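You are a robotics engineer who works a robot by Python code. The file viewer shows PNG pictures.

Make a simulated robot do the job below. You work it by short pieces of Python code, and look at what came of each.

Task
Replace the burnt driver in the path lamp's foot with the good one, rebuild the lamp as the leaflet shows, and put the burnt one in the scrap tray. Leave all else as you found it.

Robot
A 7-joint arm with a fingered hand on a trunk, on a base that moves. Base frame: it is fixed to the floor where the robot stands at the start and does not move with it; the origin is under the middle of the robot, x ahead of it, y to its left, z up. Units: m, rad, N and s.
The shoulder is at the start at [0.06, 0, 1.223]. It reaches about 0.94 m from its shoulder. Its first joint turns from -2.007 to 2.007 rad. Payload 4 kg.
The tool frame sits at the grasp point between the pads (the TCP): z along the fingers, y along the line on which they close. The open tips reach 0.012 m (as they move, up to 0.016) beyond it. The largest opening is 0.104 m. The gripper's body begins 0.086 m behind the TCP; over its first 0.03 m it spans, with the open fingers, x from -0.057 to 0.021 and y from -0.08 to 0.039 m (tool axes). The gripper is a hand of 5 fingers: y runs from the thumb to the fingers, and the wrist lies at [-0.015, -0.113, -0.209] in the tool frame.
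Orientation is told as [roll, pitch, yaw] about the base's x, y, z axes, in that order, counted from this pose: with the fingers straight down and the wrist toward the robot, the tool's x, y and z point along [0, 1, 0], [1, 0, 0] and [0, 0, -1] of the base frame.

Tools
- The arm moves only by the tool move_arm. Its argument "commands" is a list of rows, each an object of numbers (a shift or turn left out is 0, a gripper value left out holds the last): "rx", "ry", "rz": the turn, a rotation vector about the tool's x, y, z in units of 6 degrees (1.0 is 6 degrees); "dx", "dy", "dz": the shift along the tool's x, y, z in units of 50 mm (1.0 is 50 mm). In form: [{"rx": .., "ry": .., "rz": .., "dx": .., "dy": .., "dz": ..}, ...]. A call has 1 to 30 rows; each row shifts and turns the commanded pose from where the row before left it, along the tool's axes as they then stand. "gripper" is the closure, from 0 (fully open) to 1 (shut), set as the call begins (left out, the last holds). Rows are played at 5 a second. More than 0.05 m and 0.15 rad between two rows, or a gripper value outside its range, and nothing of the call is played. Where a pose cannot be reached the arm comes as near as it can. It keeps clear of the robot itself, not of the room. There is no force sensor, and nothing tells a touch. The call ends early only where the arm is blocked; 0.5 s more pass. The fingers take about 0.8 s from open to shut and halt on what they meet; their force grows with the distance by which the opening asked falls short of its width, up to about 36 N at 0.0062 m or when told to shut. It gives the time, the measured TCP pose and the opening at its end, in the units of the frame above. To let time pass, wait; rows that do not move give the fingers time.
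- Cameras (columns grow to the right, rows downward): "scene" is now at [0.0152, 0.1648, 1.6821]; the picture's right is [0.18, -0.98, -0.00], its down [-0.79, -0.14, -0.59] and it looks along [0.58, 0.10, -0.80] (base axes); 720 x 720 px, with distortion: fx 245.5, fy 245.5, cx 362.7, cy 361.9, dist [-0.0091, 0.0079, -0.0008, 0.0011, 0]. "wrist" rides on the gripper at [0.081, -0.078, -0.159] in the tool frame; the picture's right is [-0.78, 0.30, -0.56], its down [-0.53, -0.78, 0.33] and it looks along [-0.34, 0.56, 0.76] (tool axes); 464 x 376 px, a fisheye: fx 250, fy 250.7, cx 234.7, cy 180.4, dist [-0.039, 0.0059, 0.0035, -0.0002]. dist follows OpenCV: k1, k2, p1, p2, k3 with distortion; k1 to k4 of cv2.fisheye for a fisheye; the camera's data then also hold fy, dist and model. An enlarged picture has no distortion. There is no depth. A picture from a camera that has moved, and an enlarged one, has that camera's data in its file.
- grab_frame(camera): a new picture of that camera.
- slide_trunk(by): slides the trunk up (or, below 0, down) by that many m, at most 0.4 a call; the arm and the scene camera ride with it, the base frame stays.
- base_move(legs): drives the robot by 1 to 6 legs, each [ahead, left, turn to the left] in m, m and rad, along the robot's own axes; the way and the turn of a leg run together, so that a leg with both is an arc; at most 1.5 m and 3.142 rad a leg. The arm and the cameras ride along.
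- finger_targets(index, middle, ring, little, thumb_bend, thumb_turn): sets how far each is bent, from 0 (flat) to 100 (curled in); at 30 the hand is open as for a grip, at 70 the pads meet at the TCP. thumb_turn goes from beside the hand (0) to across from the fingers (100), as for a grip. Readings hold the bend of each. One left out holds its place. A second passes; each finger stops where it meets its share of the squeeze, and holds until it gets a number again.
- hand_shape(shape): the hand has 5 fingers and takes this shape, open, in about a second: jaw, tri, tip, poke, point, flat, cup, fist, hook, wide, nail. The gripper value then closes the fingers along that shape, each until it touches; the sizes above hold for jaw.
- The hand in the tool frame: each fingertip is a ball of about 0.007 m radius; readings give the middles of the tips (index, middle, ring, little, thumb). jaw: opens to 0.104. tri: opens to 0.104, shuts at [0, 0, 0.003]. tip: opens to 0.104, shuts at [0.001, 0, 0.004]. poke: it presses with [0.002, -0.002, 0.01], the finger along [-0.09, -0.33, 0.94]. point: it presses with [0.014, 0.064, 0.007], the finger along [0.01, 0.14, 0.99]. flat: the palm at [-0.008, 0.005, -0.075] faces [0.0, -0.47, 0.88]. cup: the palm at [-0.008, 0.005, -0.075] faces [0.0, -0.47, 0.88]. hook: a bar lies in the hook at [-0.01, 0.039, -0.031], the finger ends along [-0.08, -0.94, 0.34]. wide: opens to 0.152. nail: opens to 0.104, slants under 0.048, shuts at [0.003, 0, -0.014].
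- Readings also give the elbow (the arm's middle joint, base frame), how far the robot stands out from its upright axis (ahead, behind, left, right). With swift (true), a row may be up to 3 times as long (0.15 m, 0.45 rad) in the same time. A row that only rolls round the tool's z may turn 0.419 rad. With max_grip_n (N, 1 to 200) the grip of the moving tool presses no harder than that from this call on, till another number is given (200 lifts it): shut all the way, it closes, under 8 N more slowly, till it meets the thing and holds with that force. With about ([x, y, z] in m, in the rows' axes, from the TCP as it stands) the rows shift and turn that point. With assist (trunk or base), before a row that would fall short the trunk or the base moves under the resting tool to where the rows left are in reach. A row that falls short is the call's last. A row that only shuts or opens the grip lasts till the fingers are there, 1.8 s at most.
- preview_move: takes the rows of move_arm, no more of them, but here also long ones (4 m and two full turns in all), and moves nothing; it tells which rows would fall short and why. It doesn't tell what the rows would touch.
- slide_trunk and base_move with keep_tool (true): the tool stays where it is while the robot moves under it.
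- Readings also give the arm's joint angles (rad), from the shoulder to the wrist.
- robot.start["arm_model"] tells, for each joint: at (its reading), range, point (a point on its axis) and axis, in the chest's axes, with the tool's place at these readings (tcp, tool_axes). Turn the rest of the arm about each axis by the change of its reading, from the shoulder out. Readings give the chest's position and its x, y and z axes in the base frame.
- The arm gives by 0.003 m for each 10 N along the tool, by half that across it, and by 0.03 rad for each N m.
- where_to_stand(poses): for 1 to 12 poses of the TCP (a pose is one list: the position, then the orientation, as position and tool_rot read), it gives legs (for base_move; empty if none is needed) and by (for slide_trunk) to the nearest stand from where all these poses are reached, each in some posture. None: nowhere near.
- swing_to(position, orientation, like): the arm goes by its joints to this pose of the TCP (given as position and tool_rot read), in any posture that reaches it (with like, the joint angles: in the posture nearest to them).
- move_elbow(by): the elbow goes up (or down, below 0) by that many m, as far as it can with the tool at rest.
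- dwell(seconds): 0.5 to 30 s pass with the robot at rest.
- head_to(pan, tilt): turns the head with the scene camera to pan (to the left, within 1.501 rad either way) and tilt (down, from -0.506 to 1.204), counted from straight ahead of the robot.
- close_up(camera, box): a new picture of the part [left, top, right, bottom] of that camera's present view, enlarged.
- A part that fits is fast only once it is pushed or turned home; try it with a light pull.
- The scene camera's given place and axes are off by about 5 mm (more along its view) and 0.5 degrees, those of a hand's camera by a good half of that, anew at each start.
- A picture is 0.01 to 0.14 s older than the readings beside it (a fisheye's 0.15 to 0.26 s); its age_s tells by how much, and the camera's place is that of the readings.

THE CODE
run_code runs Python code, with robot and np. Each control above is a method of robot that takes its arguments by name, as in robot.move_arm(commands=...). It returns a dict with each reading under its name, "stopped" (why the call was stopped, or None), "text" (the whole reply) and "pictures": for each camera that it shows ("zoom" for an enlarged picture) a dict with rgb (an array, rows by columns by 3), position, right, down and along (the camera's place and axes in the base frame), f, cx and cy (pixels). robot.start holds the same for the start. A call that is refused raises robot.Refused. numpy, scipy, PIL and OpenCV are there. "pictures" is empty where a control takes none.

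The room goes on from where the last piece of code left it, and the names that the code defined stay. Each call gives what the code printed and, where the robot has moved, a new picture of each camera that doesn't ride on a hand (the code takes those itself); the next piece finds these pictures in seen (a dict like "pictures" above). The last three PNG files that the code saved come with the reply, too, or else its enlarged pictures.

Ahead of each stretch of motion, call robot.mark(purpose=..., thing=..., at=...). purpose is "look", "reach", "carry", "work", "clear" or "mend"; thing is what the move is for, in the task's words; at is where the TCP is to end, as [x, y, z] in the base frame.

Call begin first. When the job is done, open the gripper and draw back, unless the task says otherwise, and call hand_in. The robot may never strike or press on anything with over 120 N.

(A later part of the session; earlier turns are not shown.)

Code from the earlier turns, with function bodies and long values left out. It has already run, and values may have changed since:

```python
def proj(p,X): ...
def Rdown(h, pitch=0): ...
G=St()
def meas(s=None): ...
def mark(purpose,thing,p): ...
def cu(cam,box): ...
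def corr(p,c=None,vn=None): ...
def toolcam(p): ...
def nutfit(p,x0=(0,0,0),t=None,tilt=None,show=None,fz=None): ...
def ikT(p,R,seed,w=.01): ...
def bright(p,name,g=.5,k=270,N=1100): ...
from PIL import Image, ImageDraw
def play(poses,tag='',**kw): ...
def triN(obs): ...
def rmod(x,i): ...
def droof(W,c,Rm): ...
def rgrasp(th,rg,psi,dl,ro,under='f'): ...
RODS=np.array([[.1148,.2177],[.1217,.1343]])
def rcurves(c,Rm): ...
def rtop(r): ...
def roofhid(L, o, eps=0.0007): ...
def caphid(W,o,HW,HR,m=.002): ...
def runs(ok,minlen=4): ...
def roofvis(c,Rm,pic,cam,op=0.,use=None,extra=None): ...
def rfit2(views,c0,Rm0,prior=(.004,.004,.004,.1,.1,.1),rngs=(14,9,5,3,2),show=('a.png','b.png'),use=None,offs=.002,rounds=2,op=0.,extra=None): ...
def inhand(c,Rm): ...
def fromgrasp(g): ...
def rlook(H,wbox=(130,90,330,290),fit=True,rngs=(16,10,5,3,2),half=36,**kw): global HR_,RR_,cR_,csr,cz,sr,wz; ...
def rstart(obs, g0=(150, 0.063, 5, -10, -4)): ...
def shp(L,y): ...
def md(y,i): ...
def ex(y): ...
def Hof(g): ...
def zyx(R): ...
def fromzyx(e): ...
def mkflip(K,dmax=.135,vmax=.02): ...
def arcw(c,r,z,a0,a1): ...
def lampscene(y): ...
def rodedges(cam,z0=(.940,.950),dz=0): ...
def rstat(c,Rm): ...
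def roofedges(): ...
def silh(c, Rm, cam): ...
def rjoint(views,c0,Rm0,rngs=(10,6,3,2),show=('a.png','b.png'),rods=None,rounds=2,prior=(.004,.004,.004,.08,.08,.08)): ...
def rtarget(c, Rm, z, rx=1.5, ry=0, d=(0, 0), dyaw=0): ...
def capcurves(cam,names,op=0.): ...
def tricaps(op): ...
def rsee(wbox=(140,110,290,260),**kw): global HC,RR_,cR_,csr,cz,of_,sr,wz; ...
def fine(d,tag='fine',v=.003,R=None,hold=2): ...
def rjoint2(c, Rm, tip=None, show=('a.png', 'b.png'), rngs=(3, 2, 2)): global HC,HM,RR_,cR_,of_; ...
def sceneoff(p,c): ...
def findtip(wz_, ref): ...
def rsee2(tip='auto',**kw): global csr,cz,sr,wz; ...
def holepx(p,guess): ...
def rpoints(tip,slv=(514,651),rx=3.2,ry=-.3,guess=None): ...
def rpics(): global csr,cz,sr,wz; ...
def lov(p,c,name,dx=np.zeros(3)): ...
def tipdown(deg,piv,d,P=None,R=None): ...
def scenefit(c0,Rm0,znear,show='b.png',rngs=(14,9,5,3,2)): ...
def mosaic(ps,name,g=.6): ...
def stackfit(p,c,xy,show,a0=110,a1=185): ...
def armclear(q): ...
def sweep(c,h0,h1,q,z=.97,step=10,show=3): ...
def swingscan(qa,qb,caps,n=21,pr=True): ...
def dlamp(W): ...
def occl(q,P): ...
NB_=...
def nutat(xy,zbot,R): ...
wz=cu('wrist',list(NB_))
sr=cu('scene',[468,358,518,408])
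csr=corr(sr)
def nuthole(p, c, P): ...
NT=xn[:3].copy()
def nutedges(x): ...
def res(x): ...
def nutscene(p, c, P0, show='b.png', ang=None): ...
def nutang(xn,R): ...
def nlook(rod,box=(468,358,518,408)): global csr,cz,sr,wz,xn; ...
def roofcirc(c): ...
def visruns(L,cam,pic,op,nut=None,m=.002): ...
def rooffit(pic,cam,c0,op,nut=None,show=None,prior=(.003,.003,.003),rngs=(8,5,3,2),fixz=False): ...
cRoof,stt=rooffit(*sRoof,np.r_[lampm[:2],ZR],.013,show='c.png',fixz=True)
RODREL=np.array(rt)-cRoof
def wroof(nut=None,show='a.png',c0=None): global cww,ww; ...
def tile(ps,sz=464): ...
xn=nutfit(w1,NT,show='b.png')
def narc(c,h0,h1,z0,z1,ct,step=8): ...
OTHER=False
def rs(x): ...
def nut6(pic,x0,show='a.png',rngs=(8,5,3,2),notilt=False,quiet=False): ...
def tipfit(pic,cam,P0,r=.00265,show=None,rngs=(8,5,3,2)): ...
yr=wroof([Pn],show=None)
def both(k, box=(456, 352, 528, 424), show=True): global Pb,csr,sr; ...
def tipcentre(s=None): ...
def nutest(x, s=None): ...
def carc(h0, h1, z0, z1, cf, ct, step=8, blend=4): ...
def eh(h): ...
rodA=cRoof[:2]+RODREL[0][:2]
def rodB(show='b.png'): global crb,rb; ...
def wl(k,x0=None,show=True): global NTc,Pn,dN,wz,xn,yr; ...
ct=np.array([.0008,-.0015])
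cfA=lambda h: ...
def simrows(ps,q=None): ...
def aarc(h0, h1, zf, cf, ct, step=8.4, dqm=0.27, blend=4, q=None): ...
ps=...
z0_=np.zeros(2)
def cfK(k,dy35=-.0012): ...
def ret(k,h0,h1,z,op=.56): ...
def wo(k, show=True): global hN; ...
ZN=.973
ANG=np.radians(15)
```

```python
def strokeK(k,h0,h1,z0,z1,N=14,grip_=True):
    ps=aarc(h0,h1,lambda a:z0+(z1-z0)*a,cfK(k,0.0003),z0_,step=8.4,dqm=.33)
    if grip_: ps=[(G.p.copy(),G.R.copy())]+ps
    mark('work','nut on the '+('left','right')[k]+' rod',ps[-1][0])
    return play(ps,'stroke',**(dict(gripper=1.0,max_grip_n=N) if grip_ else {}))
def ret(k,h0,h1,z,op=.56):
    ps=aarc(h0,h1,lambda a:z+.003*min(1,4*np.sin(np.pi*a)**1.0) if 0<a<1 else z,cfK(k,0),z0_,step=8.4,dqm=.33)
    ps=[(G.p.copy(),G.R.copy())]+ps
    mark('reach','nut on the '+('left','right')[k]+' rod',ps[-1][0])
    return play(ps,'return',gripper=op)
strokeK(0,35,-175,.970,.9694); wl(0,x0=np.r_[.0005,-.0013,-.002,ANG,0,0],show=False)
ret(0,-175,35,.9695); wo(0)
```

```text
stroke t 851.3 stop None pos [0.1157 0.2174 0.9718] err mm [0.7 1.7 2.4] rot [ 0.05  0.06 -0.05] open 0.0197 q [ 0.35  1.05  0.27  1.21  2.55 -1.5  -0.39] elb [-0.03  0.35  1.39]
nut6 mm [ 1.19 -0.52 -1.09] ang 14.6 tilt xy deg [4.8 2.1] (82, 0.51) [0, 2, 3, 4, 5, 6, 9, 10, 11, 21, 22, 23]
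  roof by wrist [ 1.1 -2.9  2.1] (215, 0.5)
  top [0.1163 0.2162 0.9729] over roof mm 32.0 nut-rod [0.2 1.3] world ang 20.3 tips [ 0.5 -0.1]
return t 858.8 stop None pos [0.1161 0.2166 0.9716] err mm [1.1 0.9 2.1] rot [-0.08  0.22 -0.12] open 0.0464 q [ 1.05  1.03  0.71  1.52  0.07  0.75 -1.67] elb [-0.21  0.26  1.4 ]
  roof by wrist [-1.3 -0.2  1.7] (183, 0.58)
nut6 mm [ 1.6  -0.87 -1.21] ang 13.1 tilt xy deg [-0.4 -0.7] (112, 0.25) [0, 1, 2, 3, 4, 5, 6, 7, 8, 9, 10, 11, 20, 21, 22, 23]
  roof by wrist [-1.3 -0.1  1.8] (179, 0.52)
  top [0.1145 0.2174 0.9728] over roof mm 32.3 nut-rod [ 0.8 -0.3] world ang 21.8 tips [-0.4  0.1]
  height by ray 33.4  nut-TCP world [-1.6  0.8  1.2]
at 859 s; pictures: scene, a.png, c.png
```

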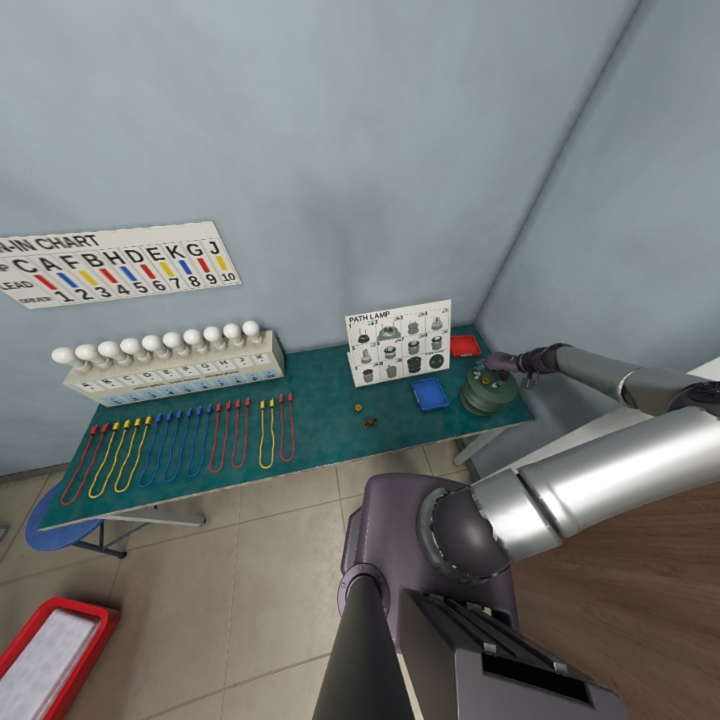

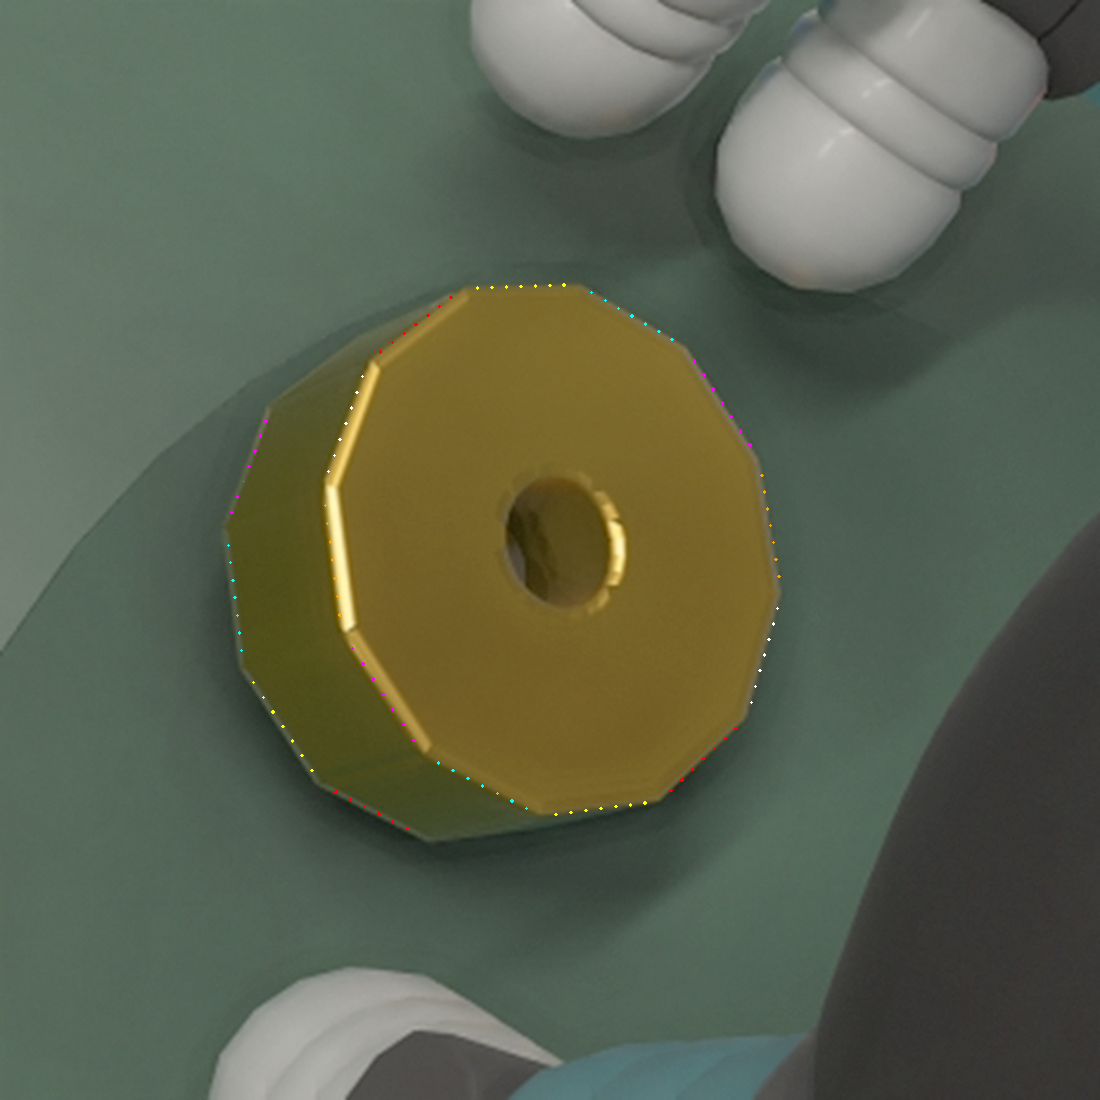

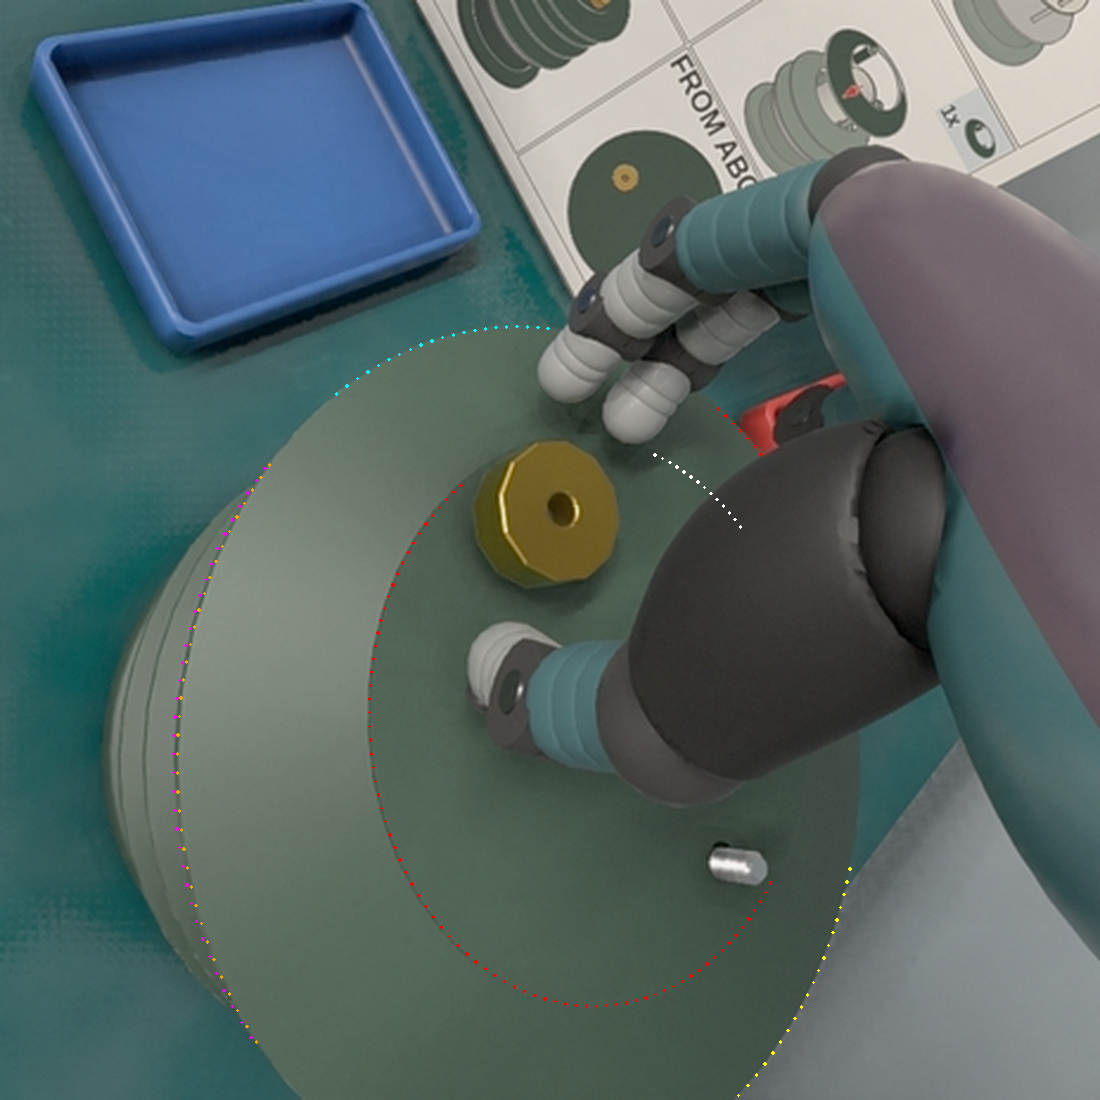

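```python
q=np.array(G.s['joint angles'])
for i in range(2):
    q=sweep(rodA,35,-175,q,z=.969,step=7,show=5); print(); q=sweep(rodA,-175,35,q,z=.969,step=7,show=5); print()
```

```text
  h 35.0 [ 1.05  1.05  0.71  1.51  0.07  0.75 -1.68] 0.0 dq 0 elb [-0.21  0.26  1.4 ] wall 0.115
  h 0.0 [ 1.04  0.91  0.64  1.77  0.3   0.25 -1.36] 0.0 dq 0.1 elb [-0.22  0.29  1.44] wall 0.178
  h -35.0 [ 0.81  0.78  0.46  1.93  0.67 -0.18 -1.04] 0.0 dq 0.1 elb [-0.17  0.33  1.47] wall 0.175
  h -70.0 [ 0.52  0.75  0.32  1.92  1.35 -0.52 -0.99] 0.0 dq 0.13 elb [-0.11  0.37  1.48] wall 0.186
  h -105.0 [ 0.43  0.84  0.37  1.74  1.83 -0.92 -0.86] 0.0 dq 0.08 elb [-0.08  0.37  1.46] wall 0.197
  h -140.0 [ 0.38  0.96  0.37  1.47  2.18 -1.26 -0.65] 0.0 dq 0.06 elb [-0.05  0.36  1.42] wall 0.203
  h -175.0 [ 0.39  1.08  0.36  1.19  2.48 -1.53 -0.36] 0.0 dq 0.06 elb [-0.04  0.34  1.39] wall 0.139

  h -175.0 [ 0.39  1.08  0.36  1.19  2.48 -1.53 -0.36] 0.0 dq 0 elb [-0.04  0.34  1.39] wall 0.139
  h -140.0 [ 0.38  0.96  0.38  1.47  2.18 -1.26 -0.64] 0.0 dq 0.06 elb [-0.05  0.36  1.42] wall 0.203
  h -105.0 [ 0.43  0.84  0.37  1.74  1.82 -0.92 -0.86] 0.0 dq 0.08 elb [-0.08  0.37  1.46] wall 0.197
  h -70.0 [ 0.54  0.76  0.35  1.92  1.34 -0.53 -0.99] 0.0 dq 0.11 elb [-0.11  0.37  1.48] wall 0.186
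  h -35.0 [ 0.83  0.79  0.49  1.93  0.74 -0.19 -1.13] 0.0 dq 0.1 elb [-0.17  0.33  1.47] wall 0.175
  h 0.0 [ 1.01  0.89  0.6   1.77  0.41  0.26 -1.45] 0.0 dq 0.1 elb [-0.21  0.29  1.44] wall 0.178
  h 35.0 [ 1.    1.02  0.63  1.51  0.18  0.76 -1.75] 0.0 dq 0.1 elb [-0.2   0.27  1.41] wall 0.115

  h 35.0 [ 1.    1.02  0.63  1.51  0.18  0.76 -1.75] 0.0 dq 0 elb [-0.2   0.27  1.41] wall 0.115
  h 0.0 [ 1.01  0.89  0.6   1.77  0.42  0.26 -1.46] 0.0 dq 0.1 elb [-0.21  0.29  1.44] wall 0.178
  h -35.0 [ 0.85  0.79  0.51  1.93  0.76 -0.2  -1.16] 0.0 dq 0.09 elb [-0.17  0.32  1.47] wall 0.175
  h -70.0 [ 0.62  0.78  0.44  1.92  1.32 -0.59 -1.02] 0.0 dq 0.11 elb [-0.13  0.35  1.47] wall 0.186
  h -105.0 [ 0.5   0.86  0.47  1.74  1.76 -0.98 -0.85] 0.0 dq 0.08 elb [-0.09  0.35  1.45] wall 0.197
  h -140.0 [ 0.44  0.98  0.47  1.47  2.11 -1.31 -0.61] 0.0 dq 0.06 elb [-0.06  0.34  1.42] wall 0.203
  h -175.0 [ 0.44  1.1   0.46  1.19  2.41 -1.56 -0.32] 0.0 dq 0.07 elb [-0.05  0.33  1.38] wall 0.139

  h -175.0 [ 0.44  1.1   0.46  1.19  2.41 -1.56 -0.32] 0.0 dq 0 elb [-0.05  0.33  1.38] wall 0.139
  h -140.0 [ 0.45  0.98  0.47  1.47  2.11 -1.31 -0.61] 0.0 dq 0.06 elb [-0.06  0.34  1.42] wall 0.203
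  h -105.0 [ 0.51  0.86  0.48  1.74  1.76 -0.98 -0.85] 0.0 dq 0.07 elb [-0.09  0.35  1.45] wall 0.197
  h -70.0 [ 0.63  0.78  0.46  1.92  1.32 -0.59 -1.03] 0.0 dq 0.1 elb [-0.13  0.35  1.47] wall 0.186
  h -35.0 [ 0.86  0.8   0.53  1.93  0.81 -0.21 -1.22] 0.0 dq 0.09 elb [-0.18  0.32  1.47] wall 0.175
  h 0.0 [ 0.99  0.88  0.57  1.77  0.49  0.26 -1.52] 0.0 dq 0.1 elb [-0.21  0.29  1.45] wall 0.178
  h 35.0 [ 0.97  1.    0.58  1.51  0.25  0.77 -1.8 ] 0.0 dq 0.1 elb [-0.19  0.27  1.41] wall 0.115
at 859 s; pictures: none, as the robot has not moved
```

```python
def holeview(pic,x,ds,name=None,half=.006,N=420):
    t=toolcam(pic); u=proj(t,x[:3]); r=np.linalg.norm(proj(t,x[:3]+np.array([half*.707,half*.707,0]))-u)
    im=Image.fromarray(bright(pic['rgb']) if False else np.clip((pic['rgb']/255.)**.6*255,0,255).astype(np.uint8)).transform((N,N),Image.EXTENT,(u[0]+.5-r,u[1]+.5-r,u[0]+.5+r,u[1]+.5+r),Image.BICUBIC); d=ImageDraw.Draw(im)
    for dd,col in zip(ds,['red','cyan','white','magenta']):
        A=np.linspace(np.radians(135-35),np.radians(135+35),5)
        for q_ in proj(t,x[:3]+np.c_[.0021*np.cos(A),.0021*np.sin(A),0*A+dd]):
            q_=(q_-u+r)/(2*r)*N; d.ellipse([q_[0]-1.5,q_[1]-1.5,q_[0]+1.5,q_[1]+1.5],fill=col)
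    return im
ims=[]
for n in ['w8','w9','w6']:
    p_=globals()[n]; x=nutfit(p_,NT); x=nut6(p_,np.r_[x,0,0],show=None,rngs=(4,3,2)); ims.append(holeview(p_,x,[.003,.005,.007]))
ims.append(holeview(wz,xn,[.003,.005,.007]))
W=Image.new('RGB',(420*4,420))
for i,m in enumerate(ims): W.paste(m,(420*i,0))
W.save('a.png')
```

```text
nut mm [-0.91  1.39 -0.96] ang 2.0 n 387 rms 0.36
nut6 mm [ 0.51 -0.07 -3.86] ang 2.1 tilt xy deg [0.1 0.4] (119, 0.27) [0, 1, 2, 3, 4, 5, 6, 7, 8, 9, 10, 11, 12, 20, 21, 22, 23]
nut mm [-1.76  0.97 -1.63] ang 2.8 n 237 rms 0.3
nut6 mm [-0.11 -0.58 -4.86] ang 2.1 tilt xy deg [0.1 0.5] (77, 0.19) [0, 2, 4, 5, 6, 7, 10, 11, 12, 22, 23]
nut mm [-1.97  0.39  1.93] ang 3.1 n 230 rms 0.24
nut6 mm [-0.47 -1.11 -1.23] ang 2.4 tilt xy deg [-0.8  1. ] (60, 0.11) [0, 2, 5, 6, 10, 11, 12, 22, 23]
at 859 s; pictures: a.png
```

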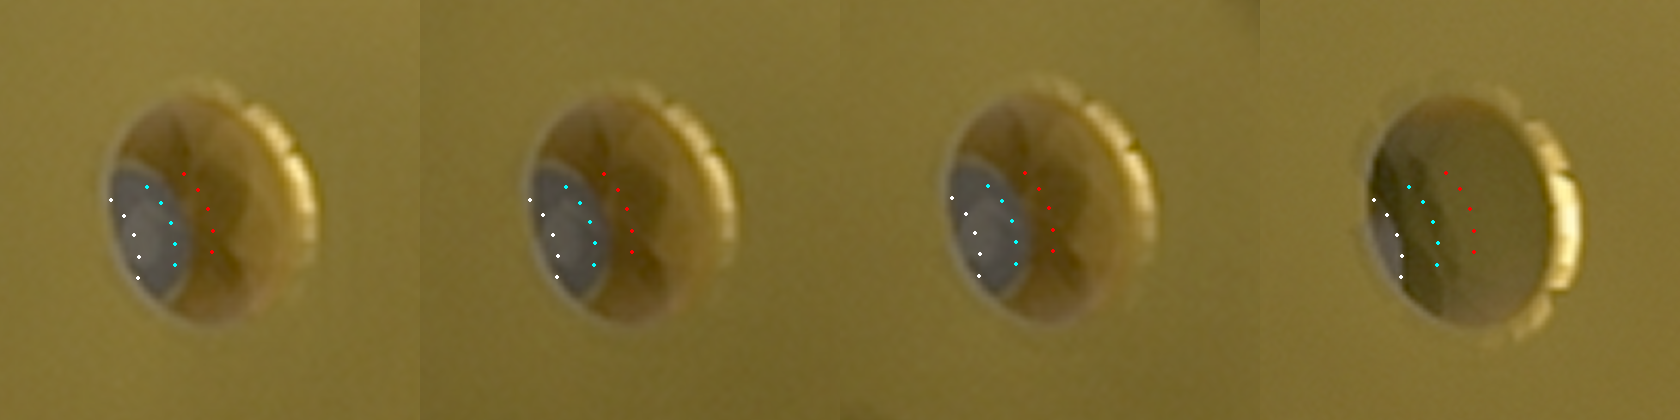

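```python
REFH=ims[0]
def showhole():
    W=Image.new('RGB',(840,420)); W.paste(REFH,(0,0)); W.paste(holeview(wz,xn,[.003,.005,.007]),(420,0)); W.save('b.png')
ZN=.9725
strokeK(0,35,-175,.9692,.9686); ret(0,-175,35,.9688); wo(0,show=False)
ok=abs(np.degrees(xn[3])%30-15)<5 and np.linalg.norm(xn[:2]-[.0008,-.001])<.0025 and np.linalg.norm(yr[:2]-cRoof[:2])<.004
print(ok)
if ok:
    strokeK(0,35,-175,.9686,.968); ret(0,-175,35,.9682); wo(0,show=False)
showhole()
```

```text
stroke t 865.7 stop None pos [0.1146 0.2186 0.9725] err mm [-0.4  2.9  3.9] rot [-0.02  0.29 -0.22] open 0.0178 q [ 0.34  1.06  0.25  1.2   2.57 -1.5  -0.39] elb [-0.03  0.36  1.4 ]
return t 872.6 stop None pos [0.1151 0.2187 0.9724] err mm [0.1 3.  3.6] rot [ 0.03  0.16 -0.29] open 0.0471 q [ 1.05  1.04  0.72  1.52  0.06  0.75 -1.67] elb [-0.22  0.26  1.4 ]
  roof by wrist [-0.9  0.1  1.3] (182, 0.54)
nut6 mm [-0.09 -1.45 -1.27] ang 11.7 tilt xy deg [-0.3 -0.7] (112, 0.28) [0, 1, 2, 3, 4, 5, 6, 7, 8, 9, 10, 11, 20, 21, 22, 23]
  roof by wrist [-0.9  0.1  1.3] (182, 0.52)
  top [0.1139 0.2178 0.9737] over roof mm 33.6 nut-rod [-0.2 -0.1] world ang 23.0 tips [ 2.4 -0.2]
  height by ray 33.4  nut-TCP world [-1.1 -0.9  1.3]
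True
stroke t 879.5 stop None pos [0.1157 0.2172 0.9715] err mm [0.7 1.5 3.5] rot [ 0.27  0.25 -0.39] open 0.0202 q [ 0.34  1.06  0.26  1.2   2.56 -1.51 -0.39] elb [-0.03  0.35  1.39]
return t 886.3 stop None pos [0.1153 0.216  0.9709] err mm [0.3 0.3 2.7] rot [-0.09 -0.07  0.11] open 0.0457 q [ 1.06  1.04  0.72  1.52  0.05  0.75 -1.66] elb [-0.22  0.26  1.4 ]
  roof by wrist [-1.1 -0.4  0.8] (186, 0.54)
nut6 mm [ 1.73 -0.73 -0.59] ang 13.1 tilt xy deg [-0.3 -0.7] (112, 0.29) [0, 1, 2, 3, 4, 5, 6, 7, 8, 9, 10, 11, 20, 21, 22, 23]
  roof by wrist [-1.1 -0.4  0.9] (185, 0.55)
  top [0.1137 0.217  0.9715] over roof mm 31.8 nut-rod [-0.2 -0.4] world ang 22.0 tips [-1.5 -0.1]
  height by ray 31.6  nut-TCP world [-1.6  1.   0.6]
at 886 s; pictures: scene, b.png
```

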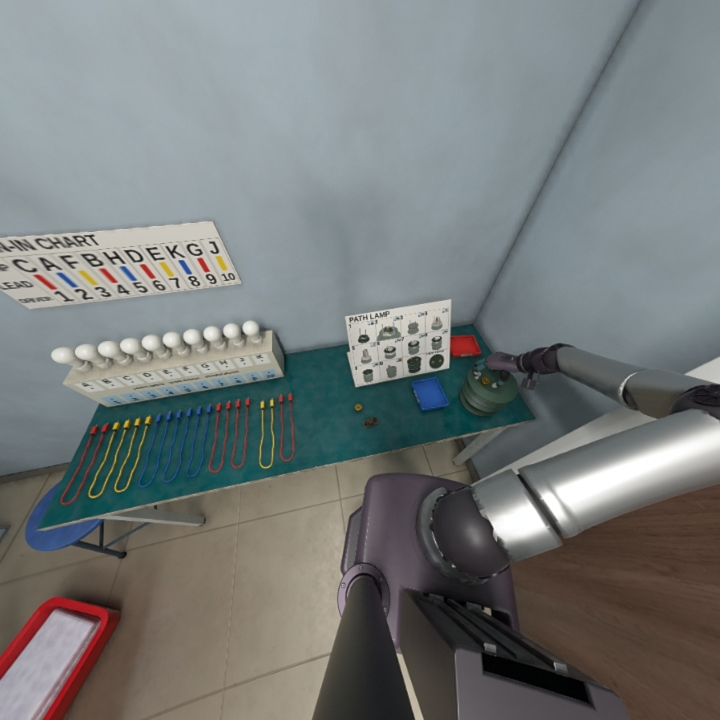

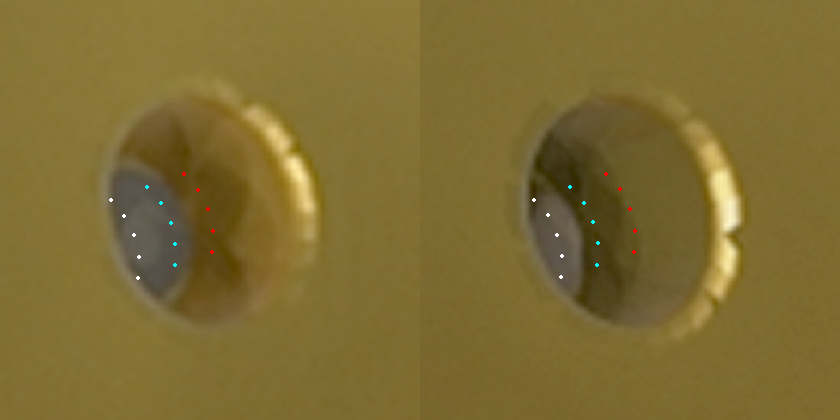

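```python
ZN=.971
strokeK(0,35,-175,.968,.9675); ret(0,-175,35,.9677); wo(0,show=False)
ok=abs(np.degrees(xn[3])%30-15)<5 and np.linalg.norm(xn[:2]-[.0008,-.001])<.0025 and np.linalg.norm(yr[:2]-cRoof[:2])<.004
print(ok); h5=holeview(wz,xn,[.003,.005,.007])
if ok:
    strokeK(0,35,-175,.9675,.967); ret(0,-175,35,.9672); wo(0,show=False)
W=Image.new('RGB',(1260,420)); W.paste(REFH,(0,0)); W.paste(h5,(420,0)); W.paste(holeview(wz,xn,[.003,.005,.007]),(840,0)); W.save('b.png'); rodB('c.png')
```

```text
stroke t 893.0 stop None pos [0.1149 0.2178 0.9709] err mm [-0.1  2.1  3.4] rot [-0.02  0.29 -0.11] open 0.0158 q [ 0.33  1.06  0.24  1.2   2.57 -1.5  -0.4 ] elb [-0.03  0.36  1.4 ]
return t 899.8 stop None pos [0.1147 0.2169 0.9704] err mm [-0.3  1.2  2.7] rot [-0.11  0.06 -0.35] open 0.0465 q [ 1.06  1.04  0.73  1.52  0.04  0.74 -1.66] elb [-0.22  0.26  1.4 ]
  roof by wrist [-0.8  1.2  0.5] (188, 0.56)
nut6 mm [ 0.7   0.09 -0.8 ] ang 12.2 tilt xy deg [-0.3 -0.4] (112, 0.29) [0, 1, 2, 3, 4, 5, 6, 7, 8, 9, 10, 11, 20, 21, 22, 23]
  roof by wrist [-0.8  1.1  0.5] (187, 0.57)
  top [0.1144 0.2176 0.9712] over roof mm 31.9 nut-rod [ 0.2 -1.4] world ang 22.4 tips [0.1 0.2]
  height by ray 32.6  nut-TCP world [-0.3  0.6  0.8]
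True
stroke t 907.0 stop None pos [0.114  0.2174 0.9706] err mm [-1.   1.7  3.6] rot [-0.19  0.16  0.18] open 0.0201 q [ 0.36  1.06  0.29  1.21  2.53 -1.51 -0.38] elb [-0.03  0.35  1.39]
return t 913.8 stop None pos [0.1144 0.214  0.9701] err mm [-0.6 -1.7  2.9] rot [-0.19  0.08 -0.  ] open 0.0454 q [ 1.05  1.04  0.71  1.52  0.06  0.75 -1.67] elb [-0.22  0.26  1.4 ]
  roof by wrist [-1.2 -0.9  2.6] (188, 0.55)
nut6 mm [ 4.77 -3.   -7.6 ] ang 8.3 tilt xy deg [-6.8  5.9] (72, 0.48) [0, 1, 2, 3, 4, 5, 6, 7, 8, 9, 10, 11, 20, 21, 22, 23]
  roof by wrist [-1.3 -0.9  2.6] (187, 0.56)
  top [0.1092 0.2162 0.9777] over roof mm 36.3 nut-rod [-4.5 -0.6] world ang 26.7 tips [ 0.8 -0.2]
  height by ray 30.1  nut-TCP world [-5.2  2.2  7.6]
  rod B tip against roof fit [ 0.8 -0.5] (39, 0.69)
at 914 s; pictures: scene, b.png, c.png
```

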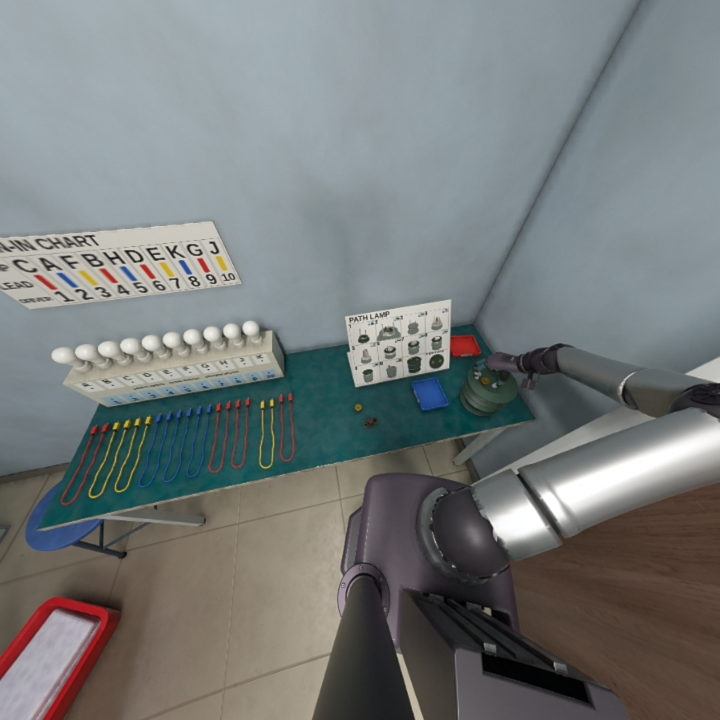

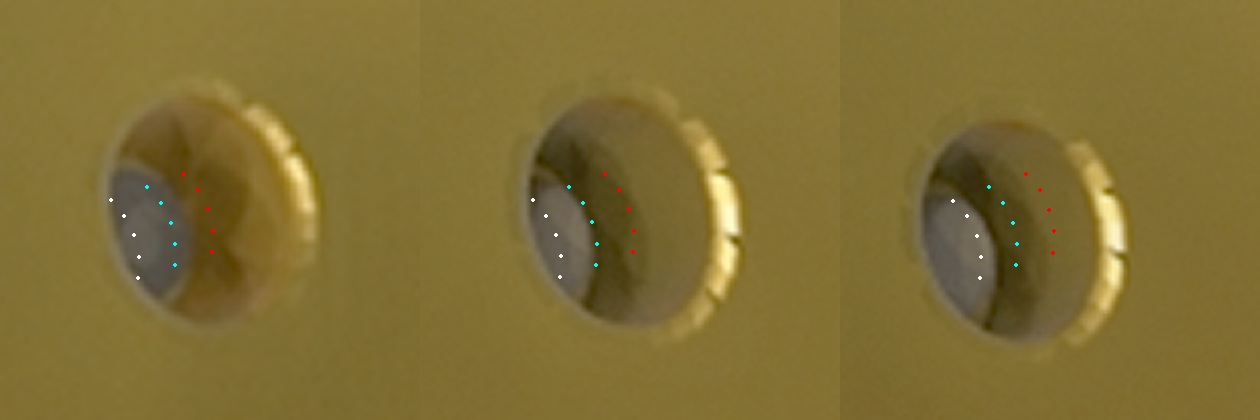

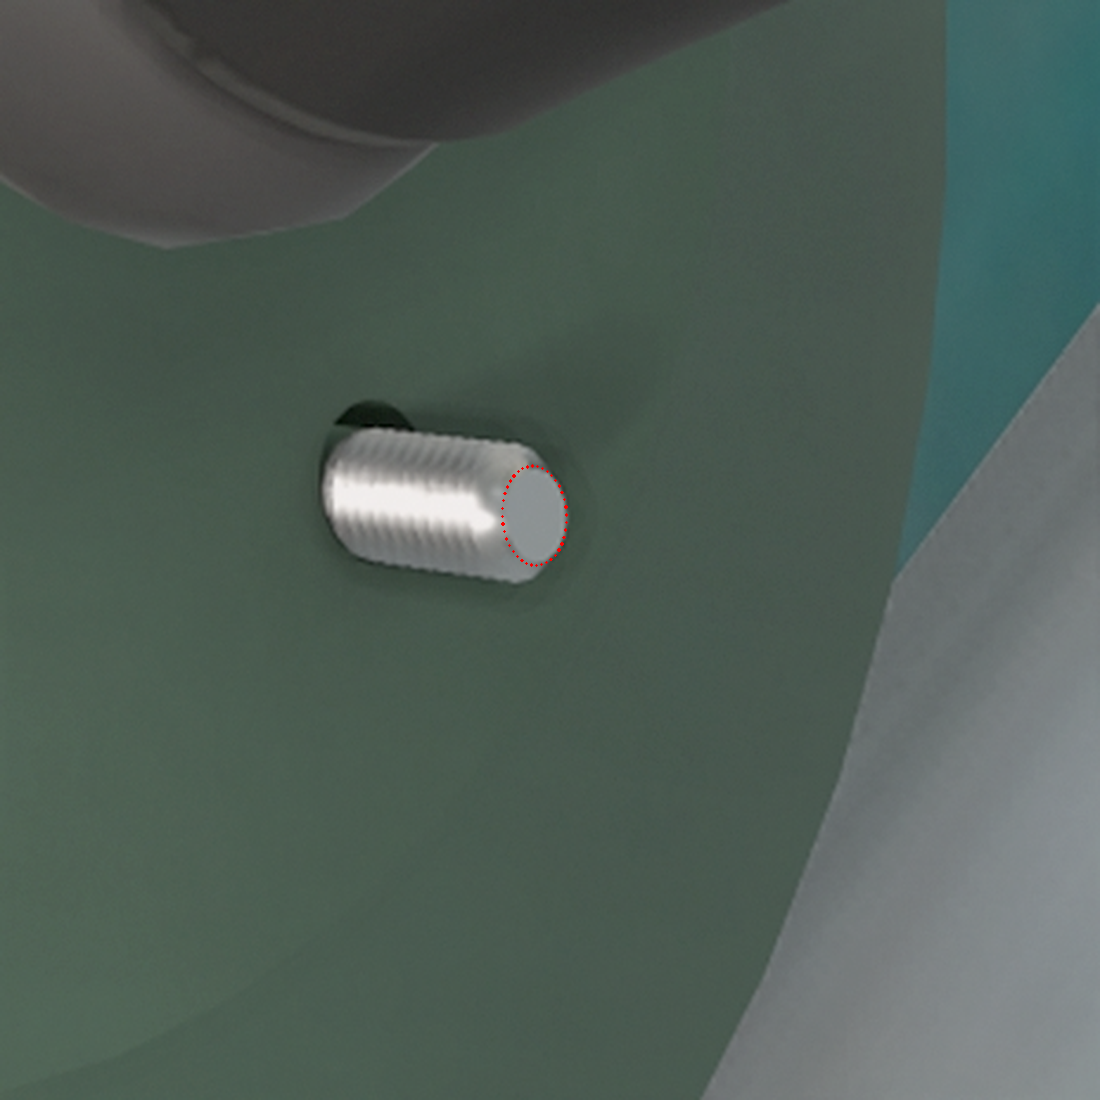

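```python
def wo(k,show=True):
    global hN
    x=nutfit(cu('wrist',list(NB_)),NT); o=np.array(toolcam(wz)['position']); x[:3]+=(o-x[:3])/np.linalg.norm(o-x[:3])*.003
    wl(k,x0=np.r_[x,0,0],show=show); Pm,Rm_=meas()
    o=np.array(cww['position']); d=Pn-o; t=((yr[:2]+RODREL[k][:2]-o[:2])@d[:2])/(d[:2]@d[:2]); hN=(o+t*d)[2]-yr[2]
    print('  height by ray %.1f'%(hN*1e3),' nut-TCP world',((Pn-Pm)*1e3).round(1))
def sroof(show='c.png'):
    global sr,csr,ys
    sr=cu('scene',[456,352,528,424]); csr=corr(sr)
    ys,st1=rooffit(sr,csr,cRoof,G.s['opening'],[np.r_[RODS[0],.969],np.r_[RODS[1],.969]],show,fixz=True); print('  scene roof',((ys-cRoof)*1e3).round(1),st1)
wo(0,show=False); showhole(); sroof(None)
strokeK(0,35,-100,.9672,.9668); wl(0,x0=np.r_[.0008,-.0013,-.003,xn[3],0,0]); sroof()
```

```text
nut mm [0.85 0.62 1.96] ang 11.1 n 348 rms 0.23
nut6 mm [ 1.73 -0.35 -0.04] ang 11.2 tilt xy deg [-0.2 -0.6] (112, 0.29) [0, 1, 2, 3, 4, 5, 6, 7, 8, 9, 10, 11, 20, 21, 22, 23]
  roof by wrist [-1.2 -0.8  2.5] (182, 0.57)
  top [0.1131 0.2153 0.9701] over roof mm 28.9 nut-rod [-0.7 -1.7] world ang 23.8 tips [ 0.8 -0.2]
  height by ray 28.3  nut-TCP world [-1.3  1.2  0. ]
  scene roof [-0.2  0.1  0. ] (235, 0.41)
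stroke t 919.2 stop None pos [0.1139 0.2175 0.9713] err mm [-1.1  1.8  4.5] rot [-0.05  0.07 -0.22] open 0.0181 q [ 0.32  0.79  0.22  1.78  1.86 -0.78 -0.91] elb [-0.07  0.4   1.47]
nut6 mm [ 1.41 -1.03 -0.9 ] ang 10.2 tilt xy deg [0.9 0.7] (84, 0.28) [0, 2, 3, 4, 5, 6, 9, 10, 11, 12, 21, 22, 23]
  roof by wrist [1.9 1.3 1.7] (243, 0.53)
  top [0.1155 0.2183 0.9722] over roof mm 31.7 nut-rod [-1.5 -0.9] world ang 9.6 tips [-0.8  0.3]
  scene roof [-0.   0.1  0. ] (155, 0.25)
at 919 s; pictures: scene, b.png, a.png, c.png
```

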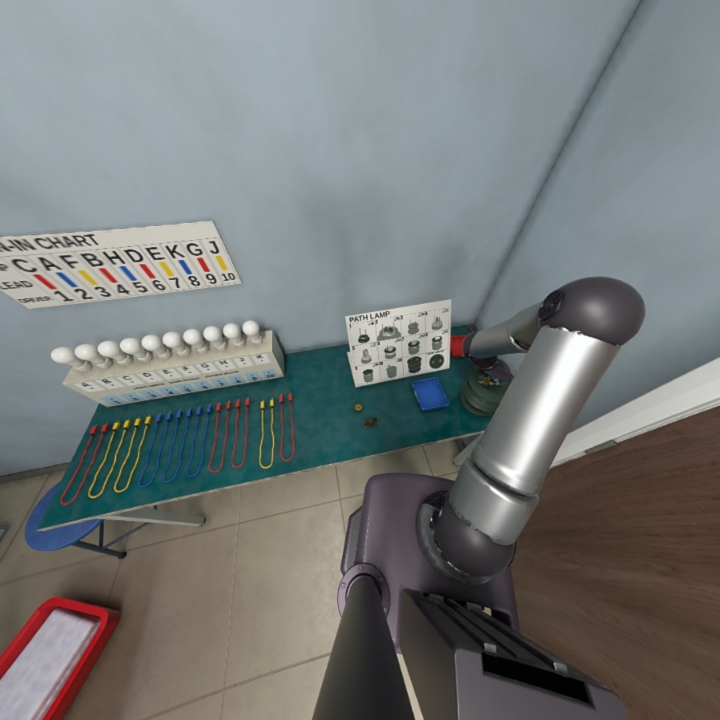

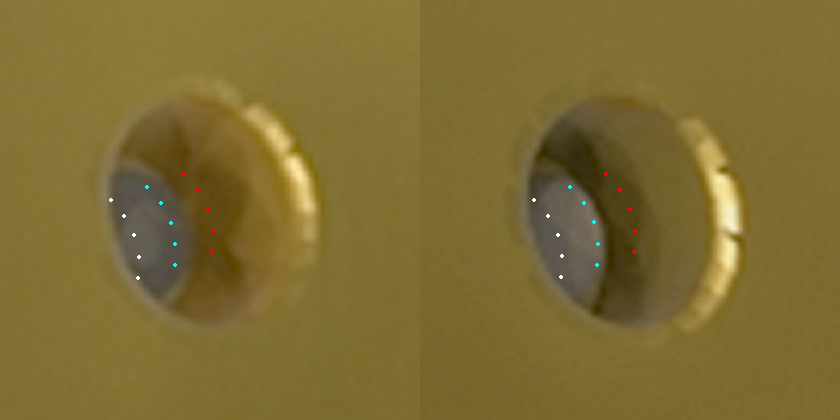

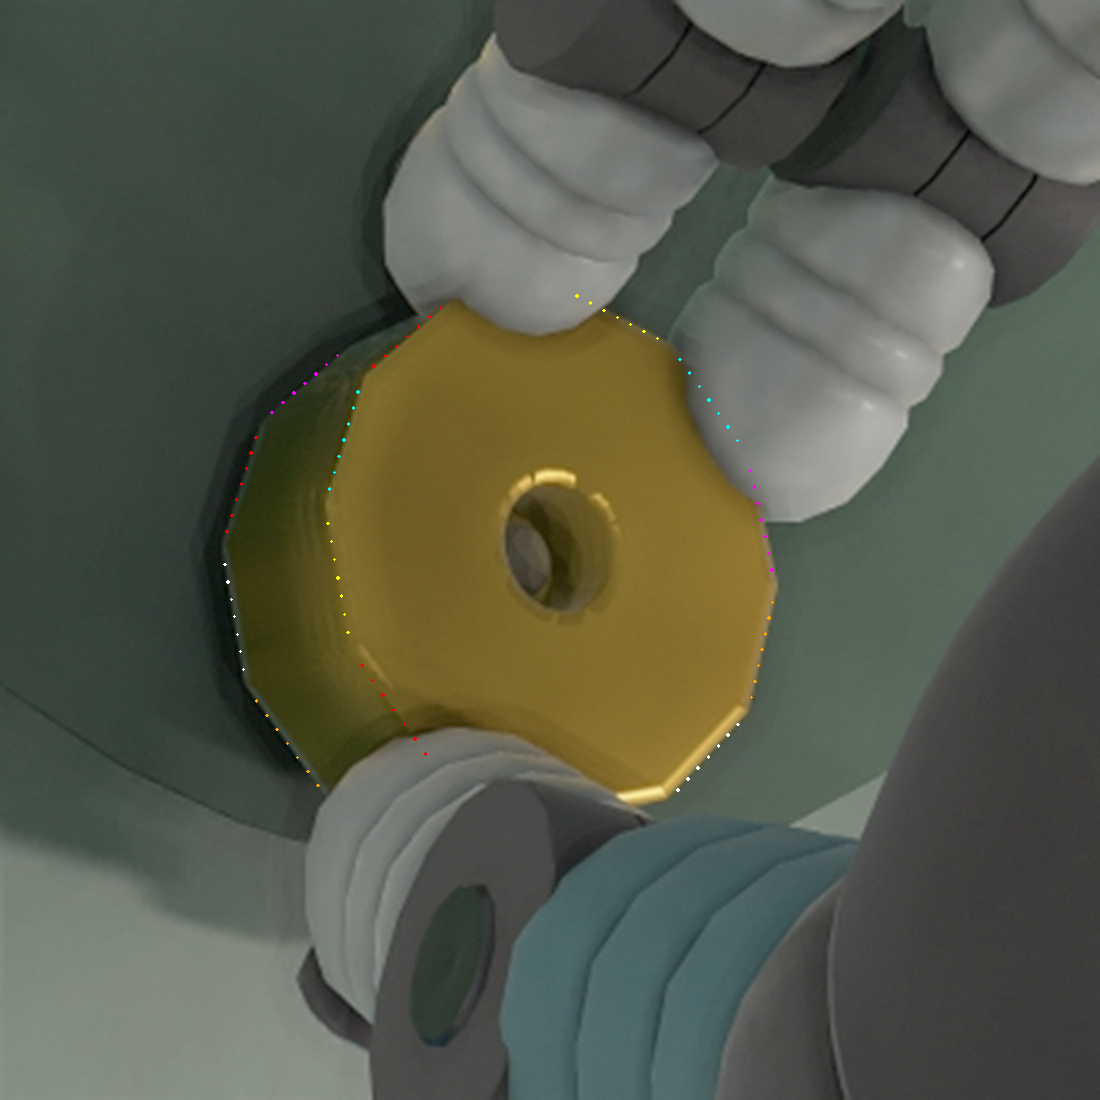

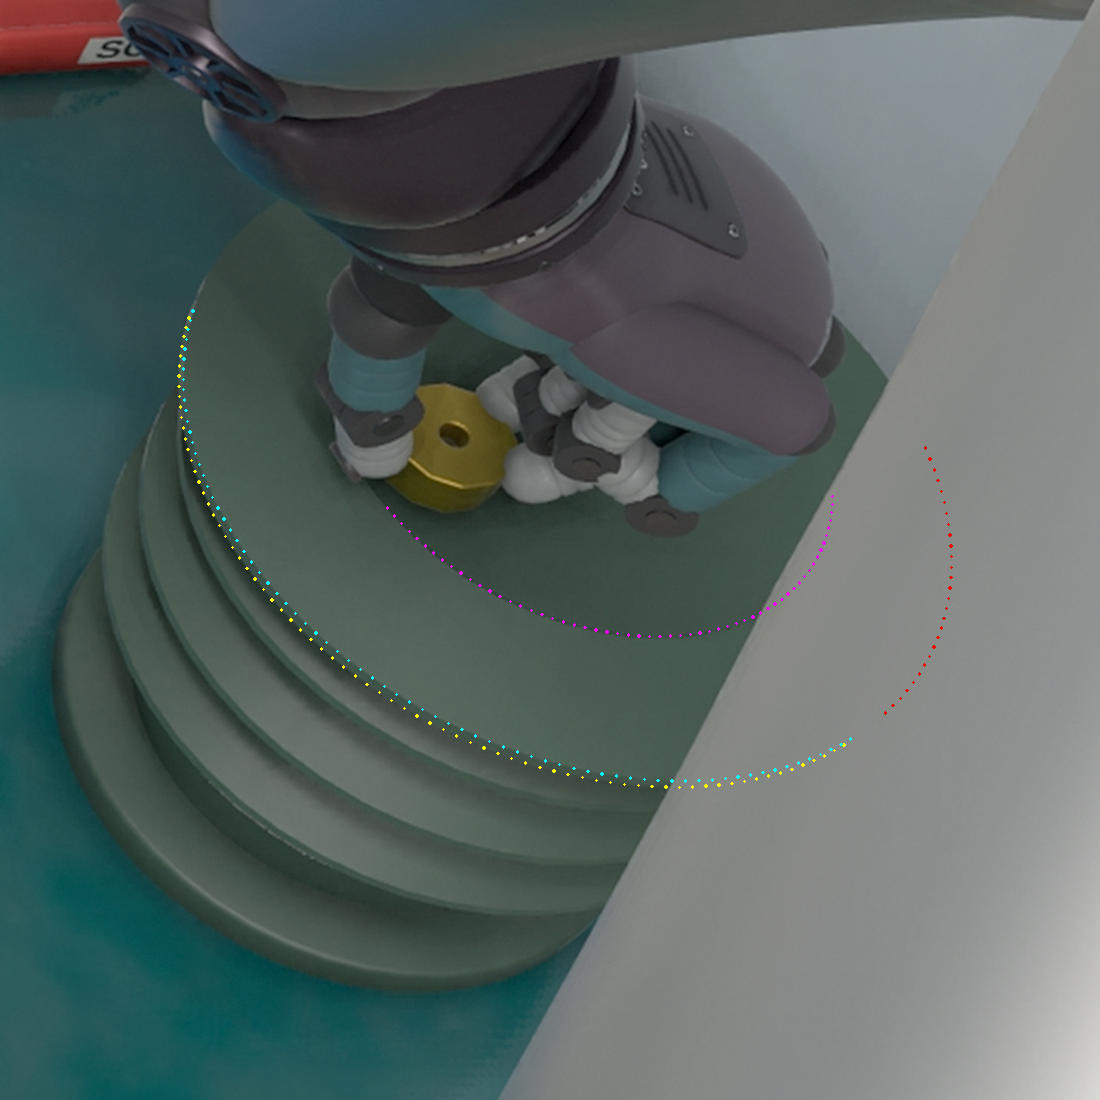

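```python
def lastturn(k,h,hend,z,step=20):
    while h>hend+1:
        a0=np.degrees(xn[3]); y0=ys.copy(); h1=max(h-step,hend)
        ps=aarc(h,h1,lambda a:z,cfK(k,.0003),z0_,step=7); play(ps+[ps[-1]],'snug'); h=h1
        best=None
        wl(k,x0=np.r_[xn[:4],0,0]); sroof(); da=(np.degrees(xn[3])-a0+15)%30-15
        print('  h',h,'slip',round(da,1),'lamp',((ys-y0)*1e3).round(1))
        if abs(da)>3.5 or np.linalg.norm(ys-y0)>.0012: break
    return h
hh=lastturn(0,-100,-180,.9672)
```

```text
snug t 920.6 stop None pos [0.1141 0.2177 0.9714] err mm [-0.9  2.   4.2] rot [-0.21  0.32 -0.16] open 0.0168 q [ 0.3   0.86  0.24  1.64  2.08 -1.01 -0.81] elb [-0.05  0.39  1.45]
nut6 mm [ 1.43 -0.95 -0.78] ang 11.2 tilt xy deg [1.2 0.9] (74, 0.25) [0, 4, 5, 6, 9, 10, 11, 12, 21, 22, 23]
  roof by wrist [0.8 0.5 1.4] (239, 0.52)
  top [0.1158 0.2178 0.9722] over roof mm 32.0 nut-rod [-0.  -0.5] world ang 18.7 tips [ 0.3 -0. ]
  scene roof [-0.2  0.3  0. ] (137, 0.36)
  h -120 slip 1.0 lamp [-0.1  0.2  0. ]
snug t 921.9 stop None pos [0.1141 0.218  0.9713] err mm [-0.9  2.3  4.1] rot [-0.14  0.26  0.36] open 0.0173 q [ 0.3   0.93  0.25  1.48  2.27 -1.21 -0.69] elb [-0.04  0.38  1.43]
nut6 mm [ 1.08 -0.39  0.76] ang 11.3 tilt xy deg [1.4 1.4] (70, 0.17) [0, 4, 5, 6, 9, 10, 11, 12, 21, 22, 23]
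  roof by wrist [ 1.  -1.7  2.2] (222, 0.49)
  top [0.1151 0.2174 0.9705] over roof mm 29.5 nut-rod [-0.9  1.3] world ang 29.1 tips [ 0.3 -0.2]
  scene roof [-0.2  0.2  0. ] (145, 0.42)
  h -140 slip 0.1 lamp [ 0.  -0.1  0. ]
snug t 923.1 stop None pos [0.1158 0.2167 0.9701] err mm [0.8 1.  2.9] rot [-0.16  0.43  0.08] open 0.0175 q [ 0.31  1.    0.25  1.31  2.44 -1.39 -0.53] elb [-0.03  0.37  1.41]
nut6 mm [0.76 0.15 1.17] ang 11.8 tilt xy deg [5.7 1.9] (62, 0.26) [0, 5, 6, 9, 10, 11, 21, 22, 23]
  roof by wrist [ 1.1 -0.8  2.6] (205, 0.48)
  top [0.1159 0.216  0.9689] over roof mm 27.5 nut-rod [-0.2 -1. ] world ang 8.2 tips [ 0.3 -0.2]
  scene roof [0.1 0.4 0. ] (151, 0.41)
  h -160 slip 0.6 lamp [0.2 0.1 0. ]
snug t 924.5 stop None pos [0.1162 0.2169 0.97  ] err mm [1.2 1.2 2.8] rot [-0.23  0.06  0.08] open 0.0175 q [ 0.37  1.08  0.3   1.17  2.56 -1.54 -0.32] elb [-0.03  0.35  1.39]
nut6 mm [ 1.47 -0.14  0.16] ang 12.0 tilt xy deg [1.1 1. ] (62, 0.23) [0, 5, 6, 9, 10, 11, 21, 22, 23]
  roof by wrist [ 1.3 -2.3  2.6] (213, 0.48)
  top [0.1164 0.2154 0.9699] over roof mm 28.5 nut-rod [-0.  -0.1] world ang 18.1 tips [1.2 0.2]
  scene roof [-0.1  0.4  0. ] (162, 0.36)
  h -180 slip 0.2 lamp [-0.2  0.   0. ]
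at 924 s; pictures: scene, a.png, c.png
```

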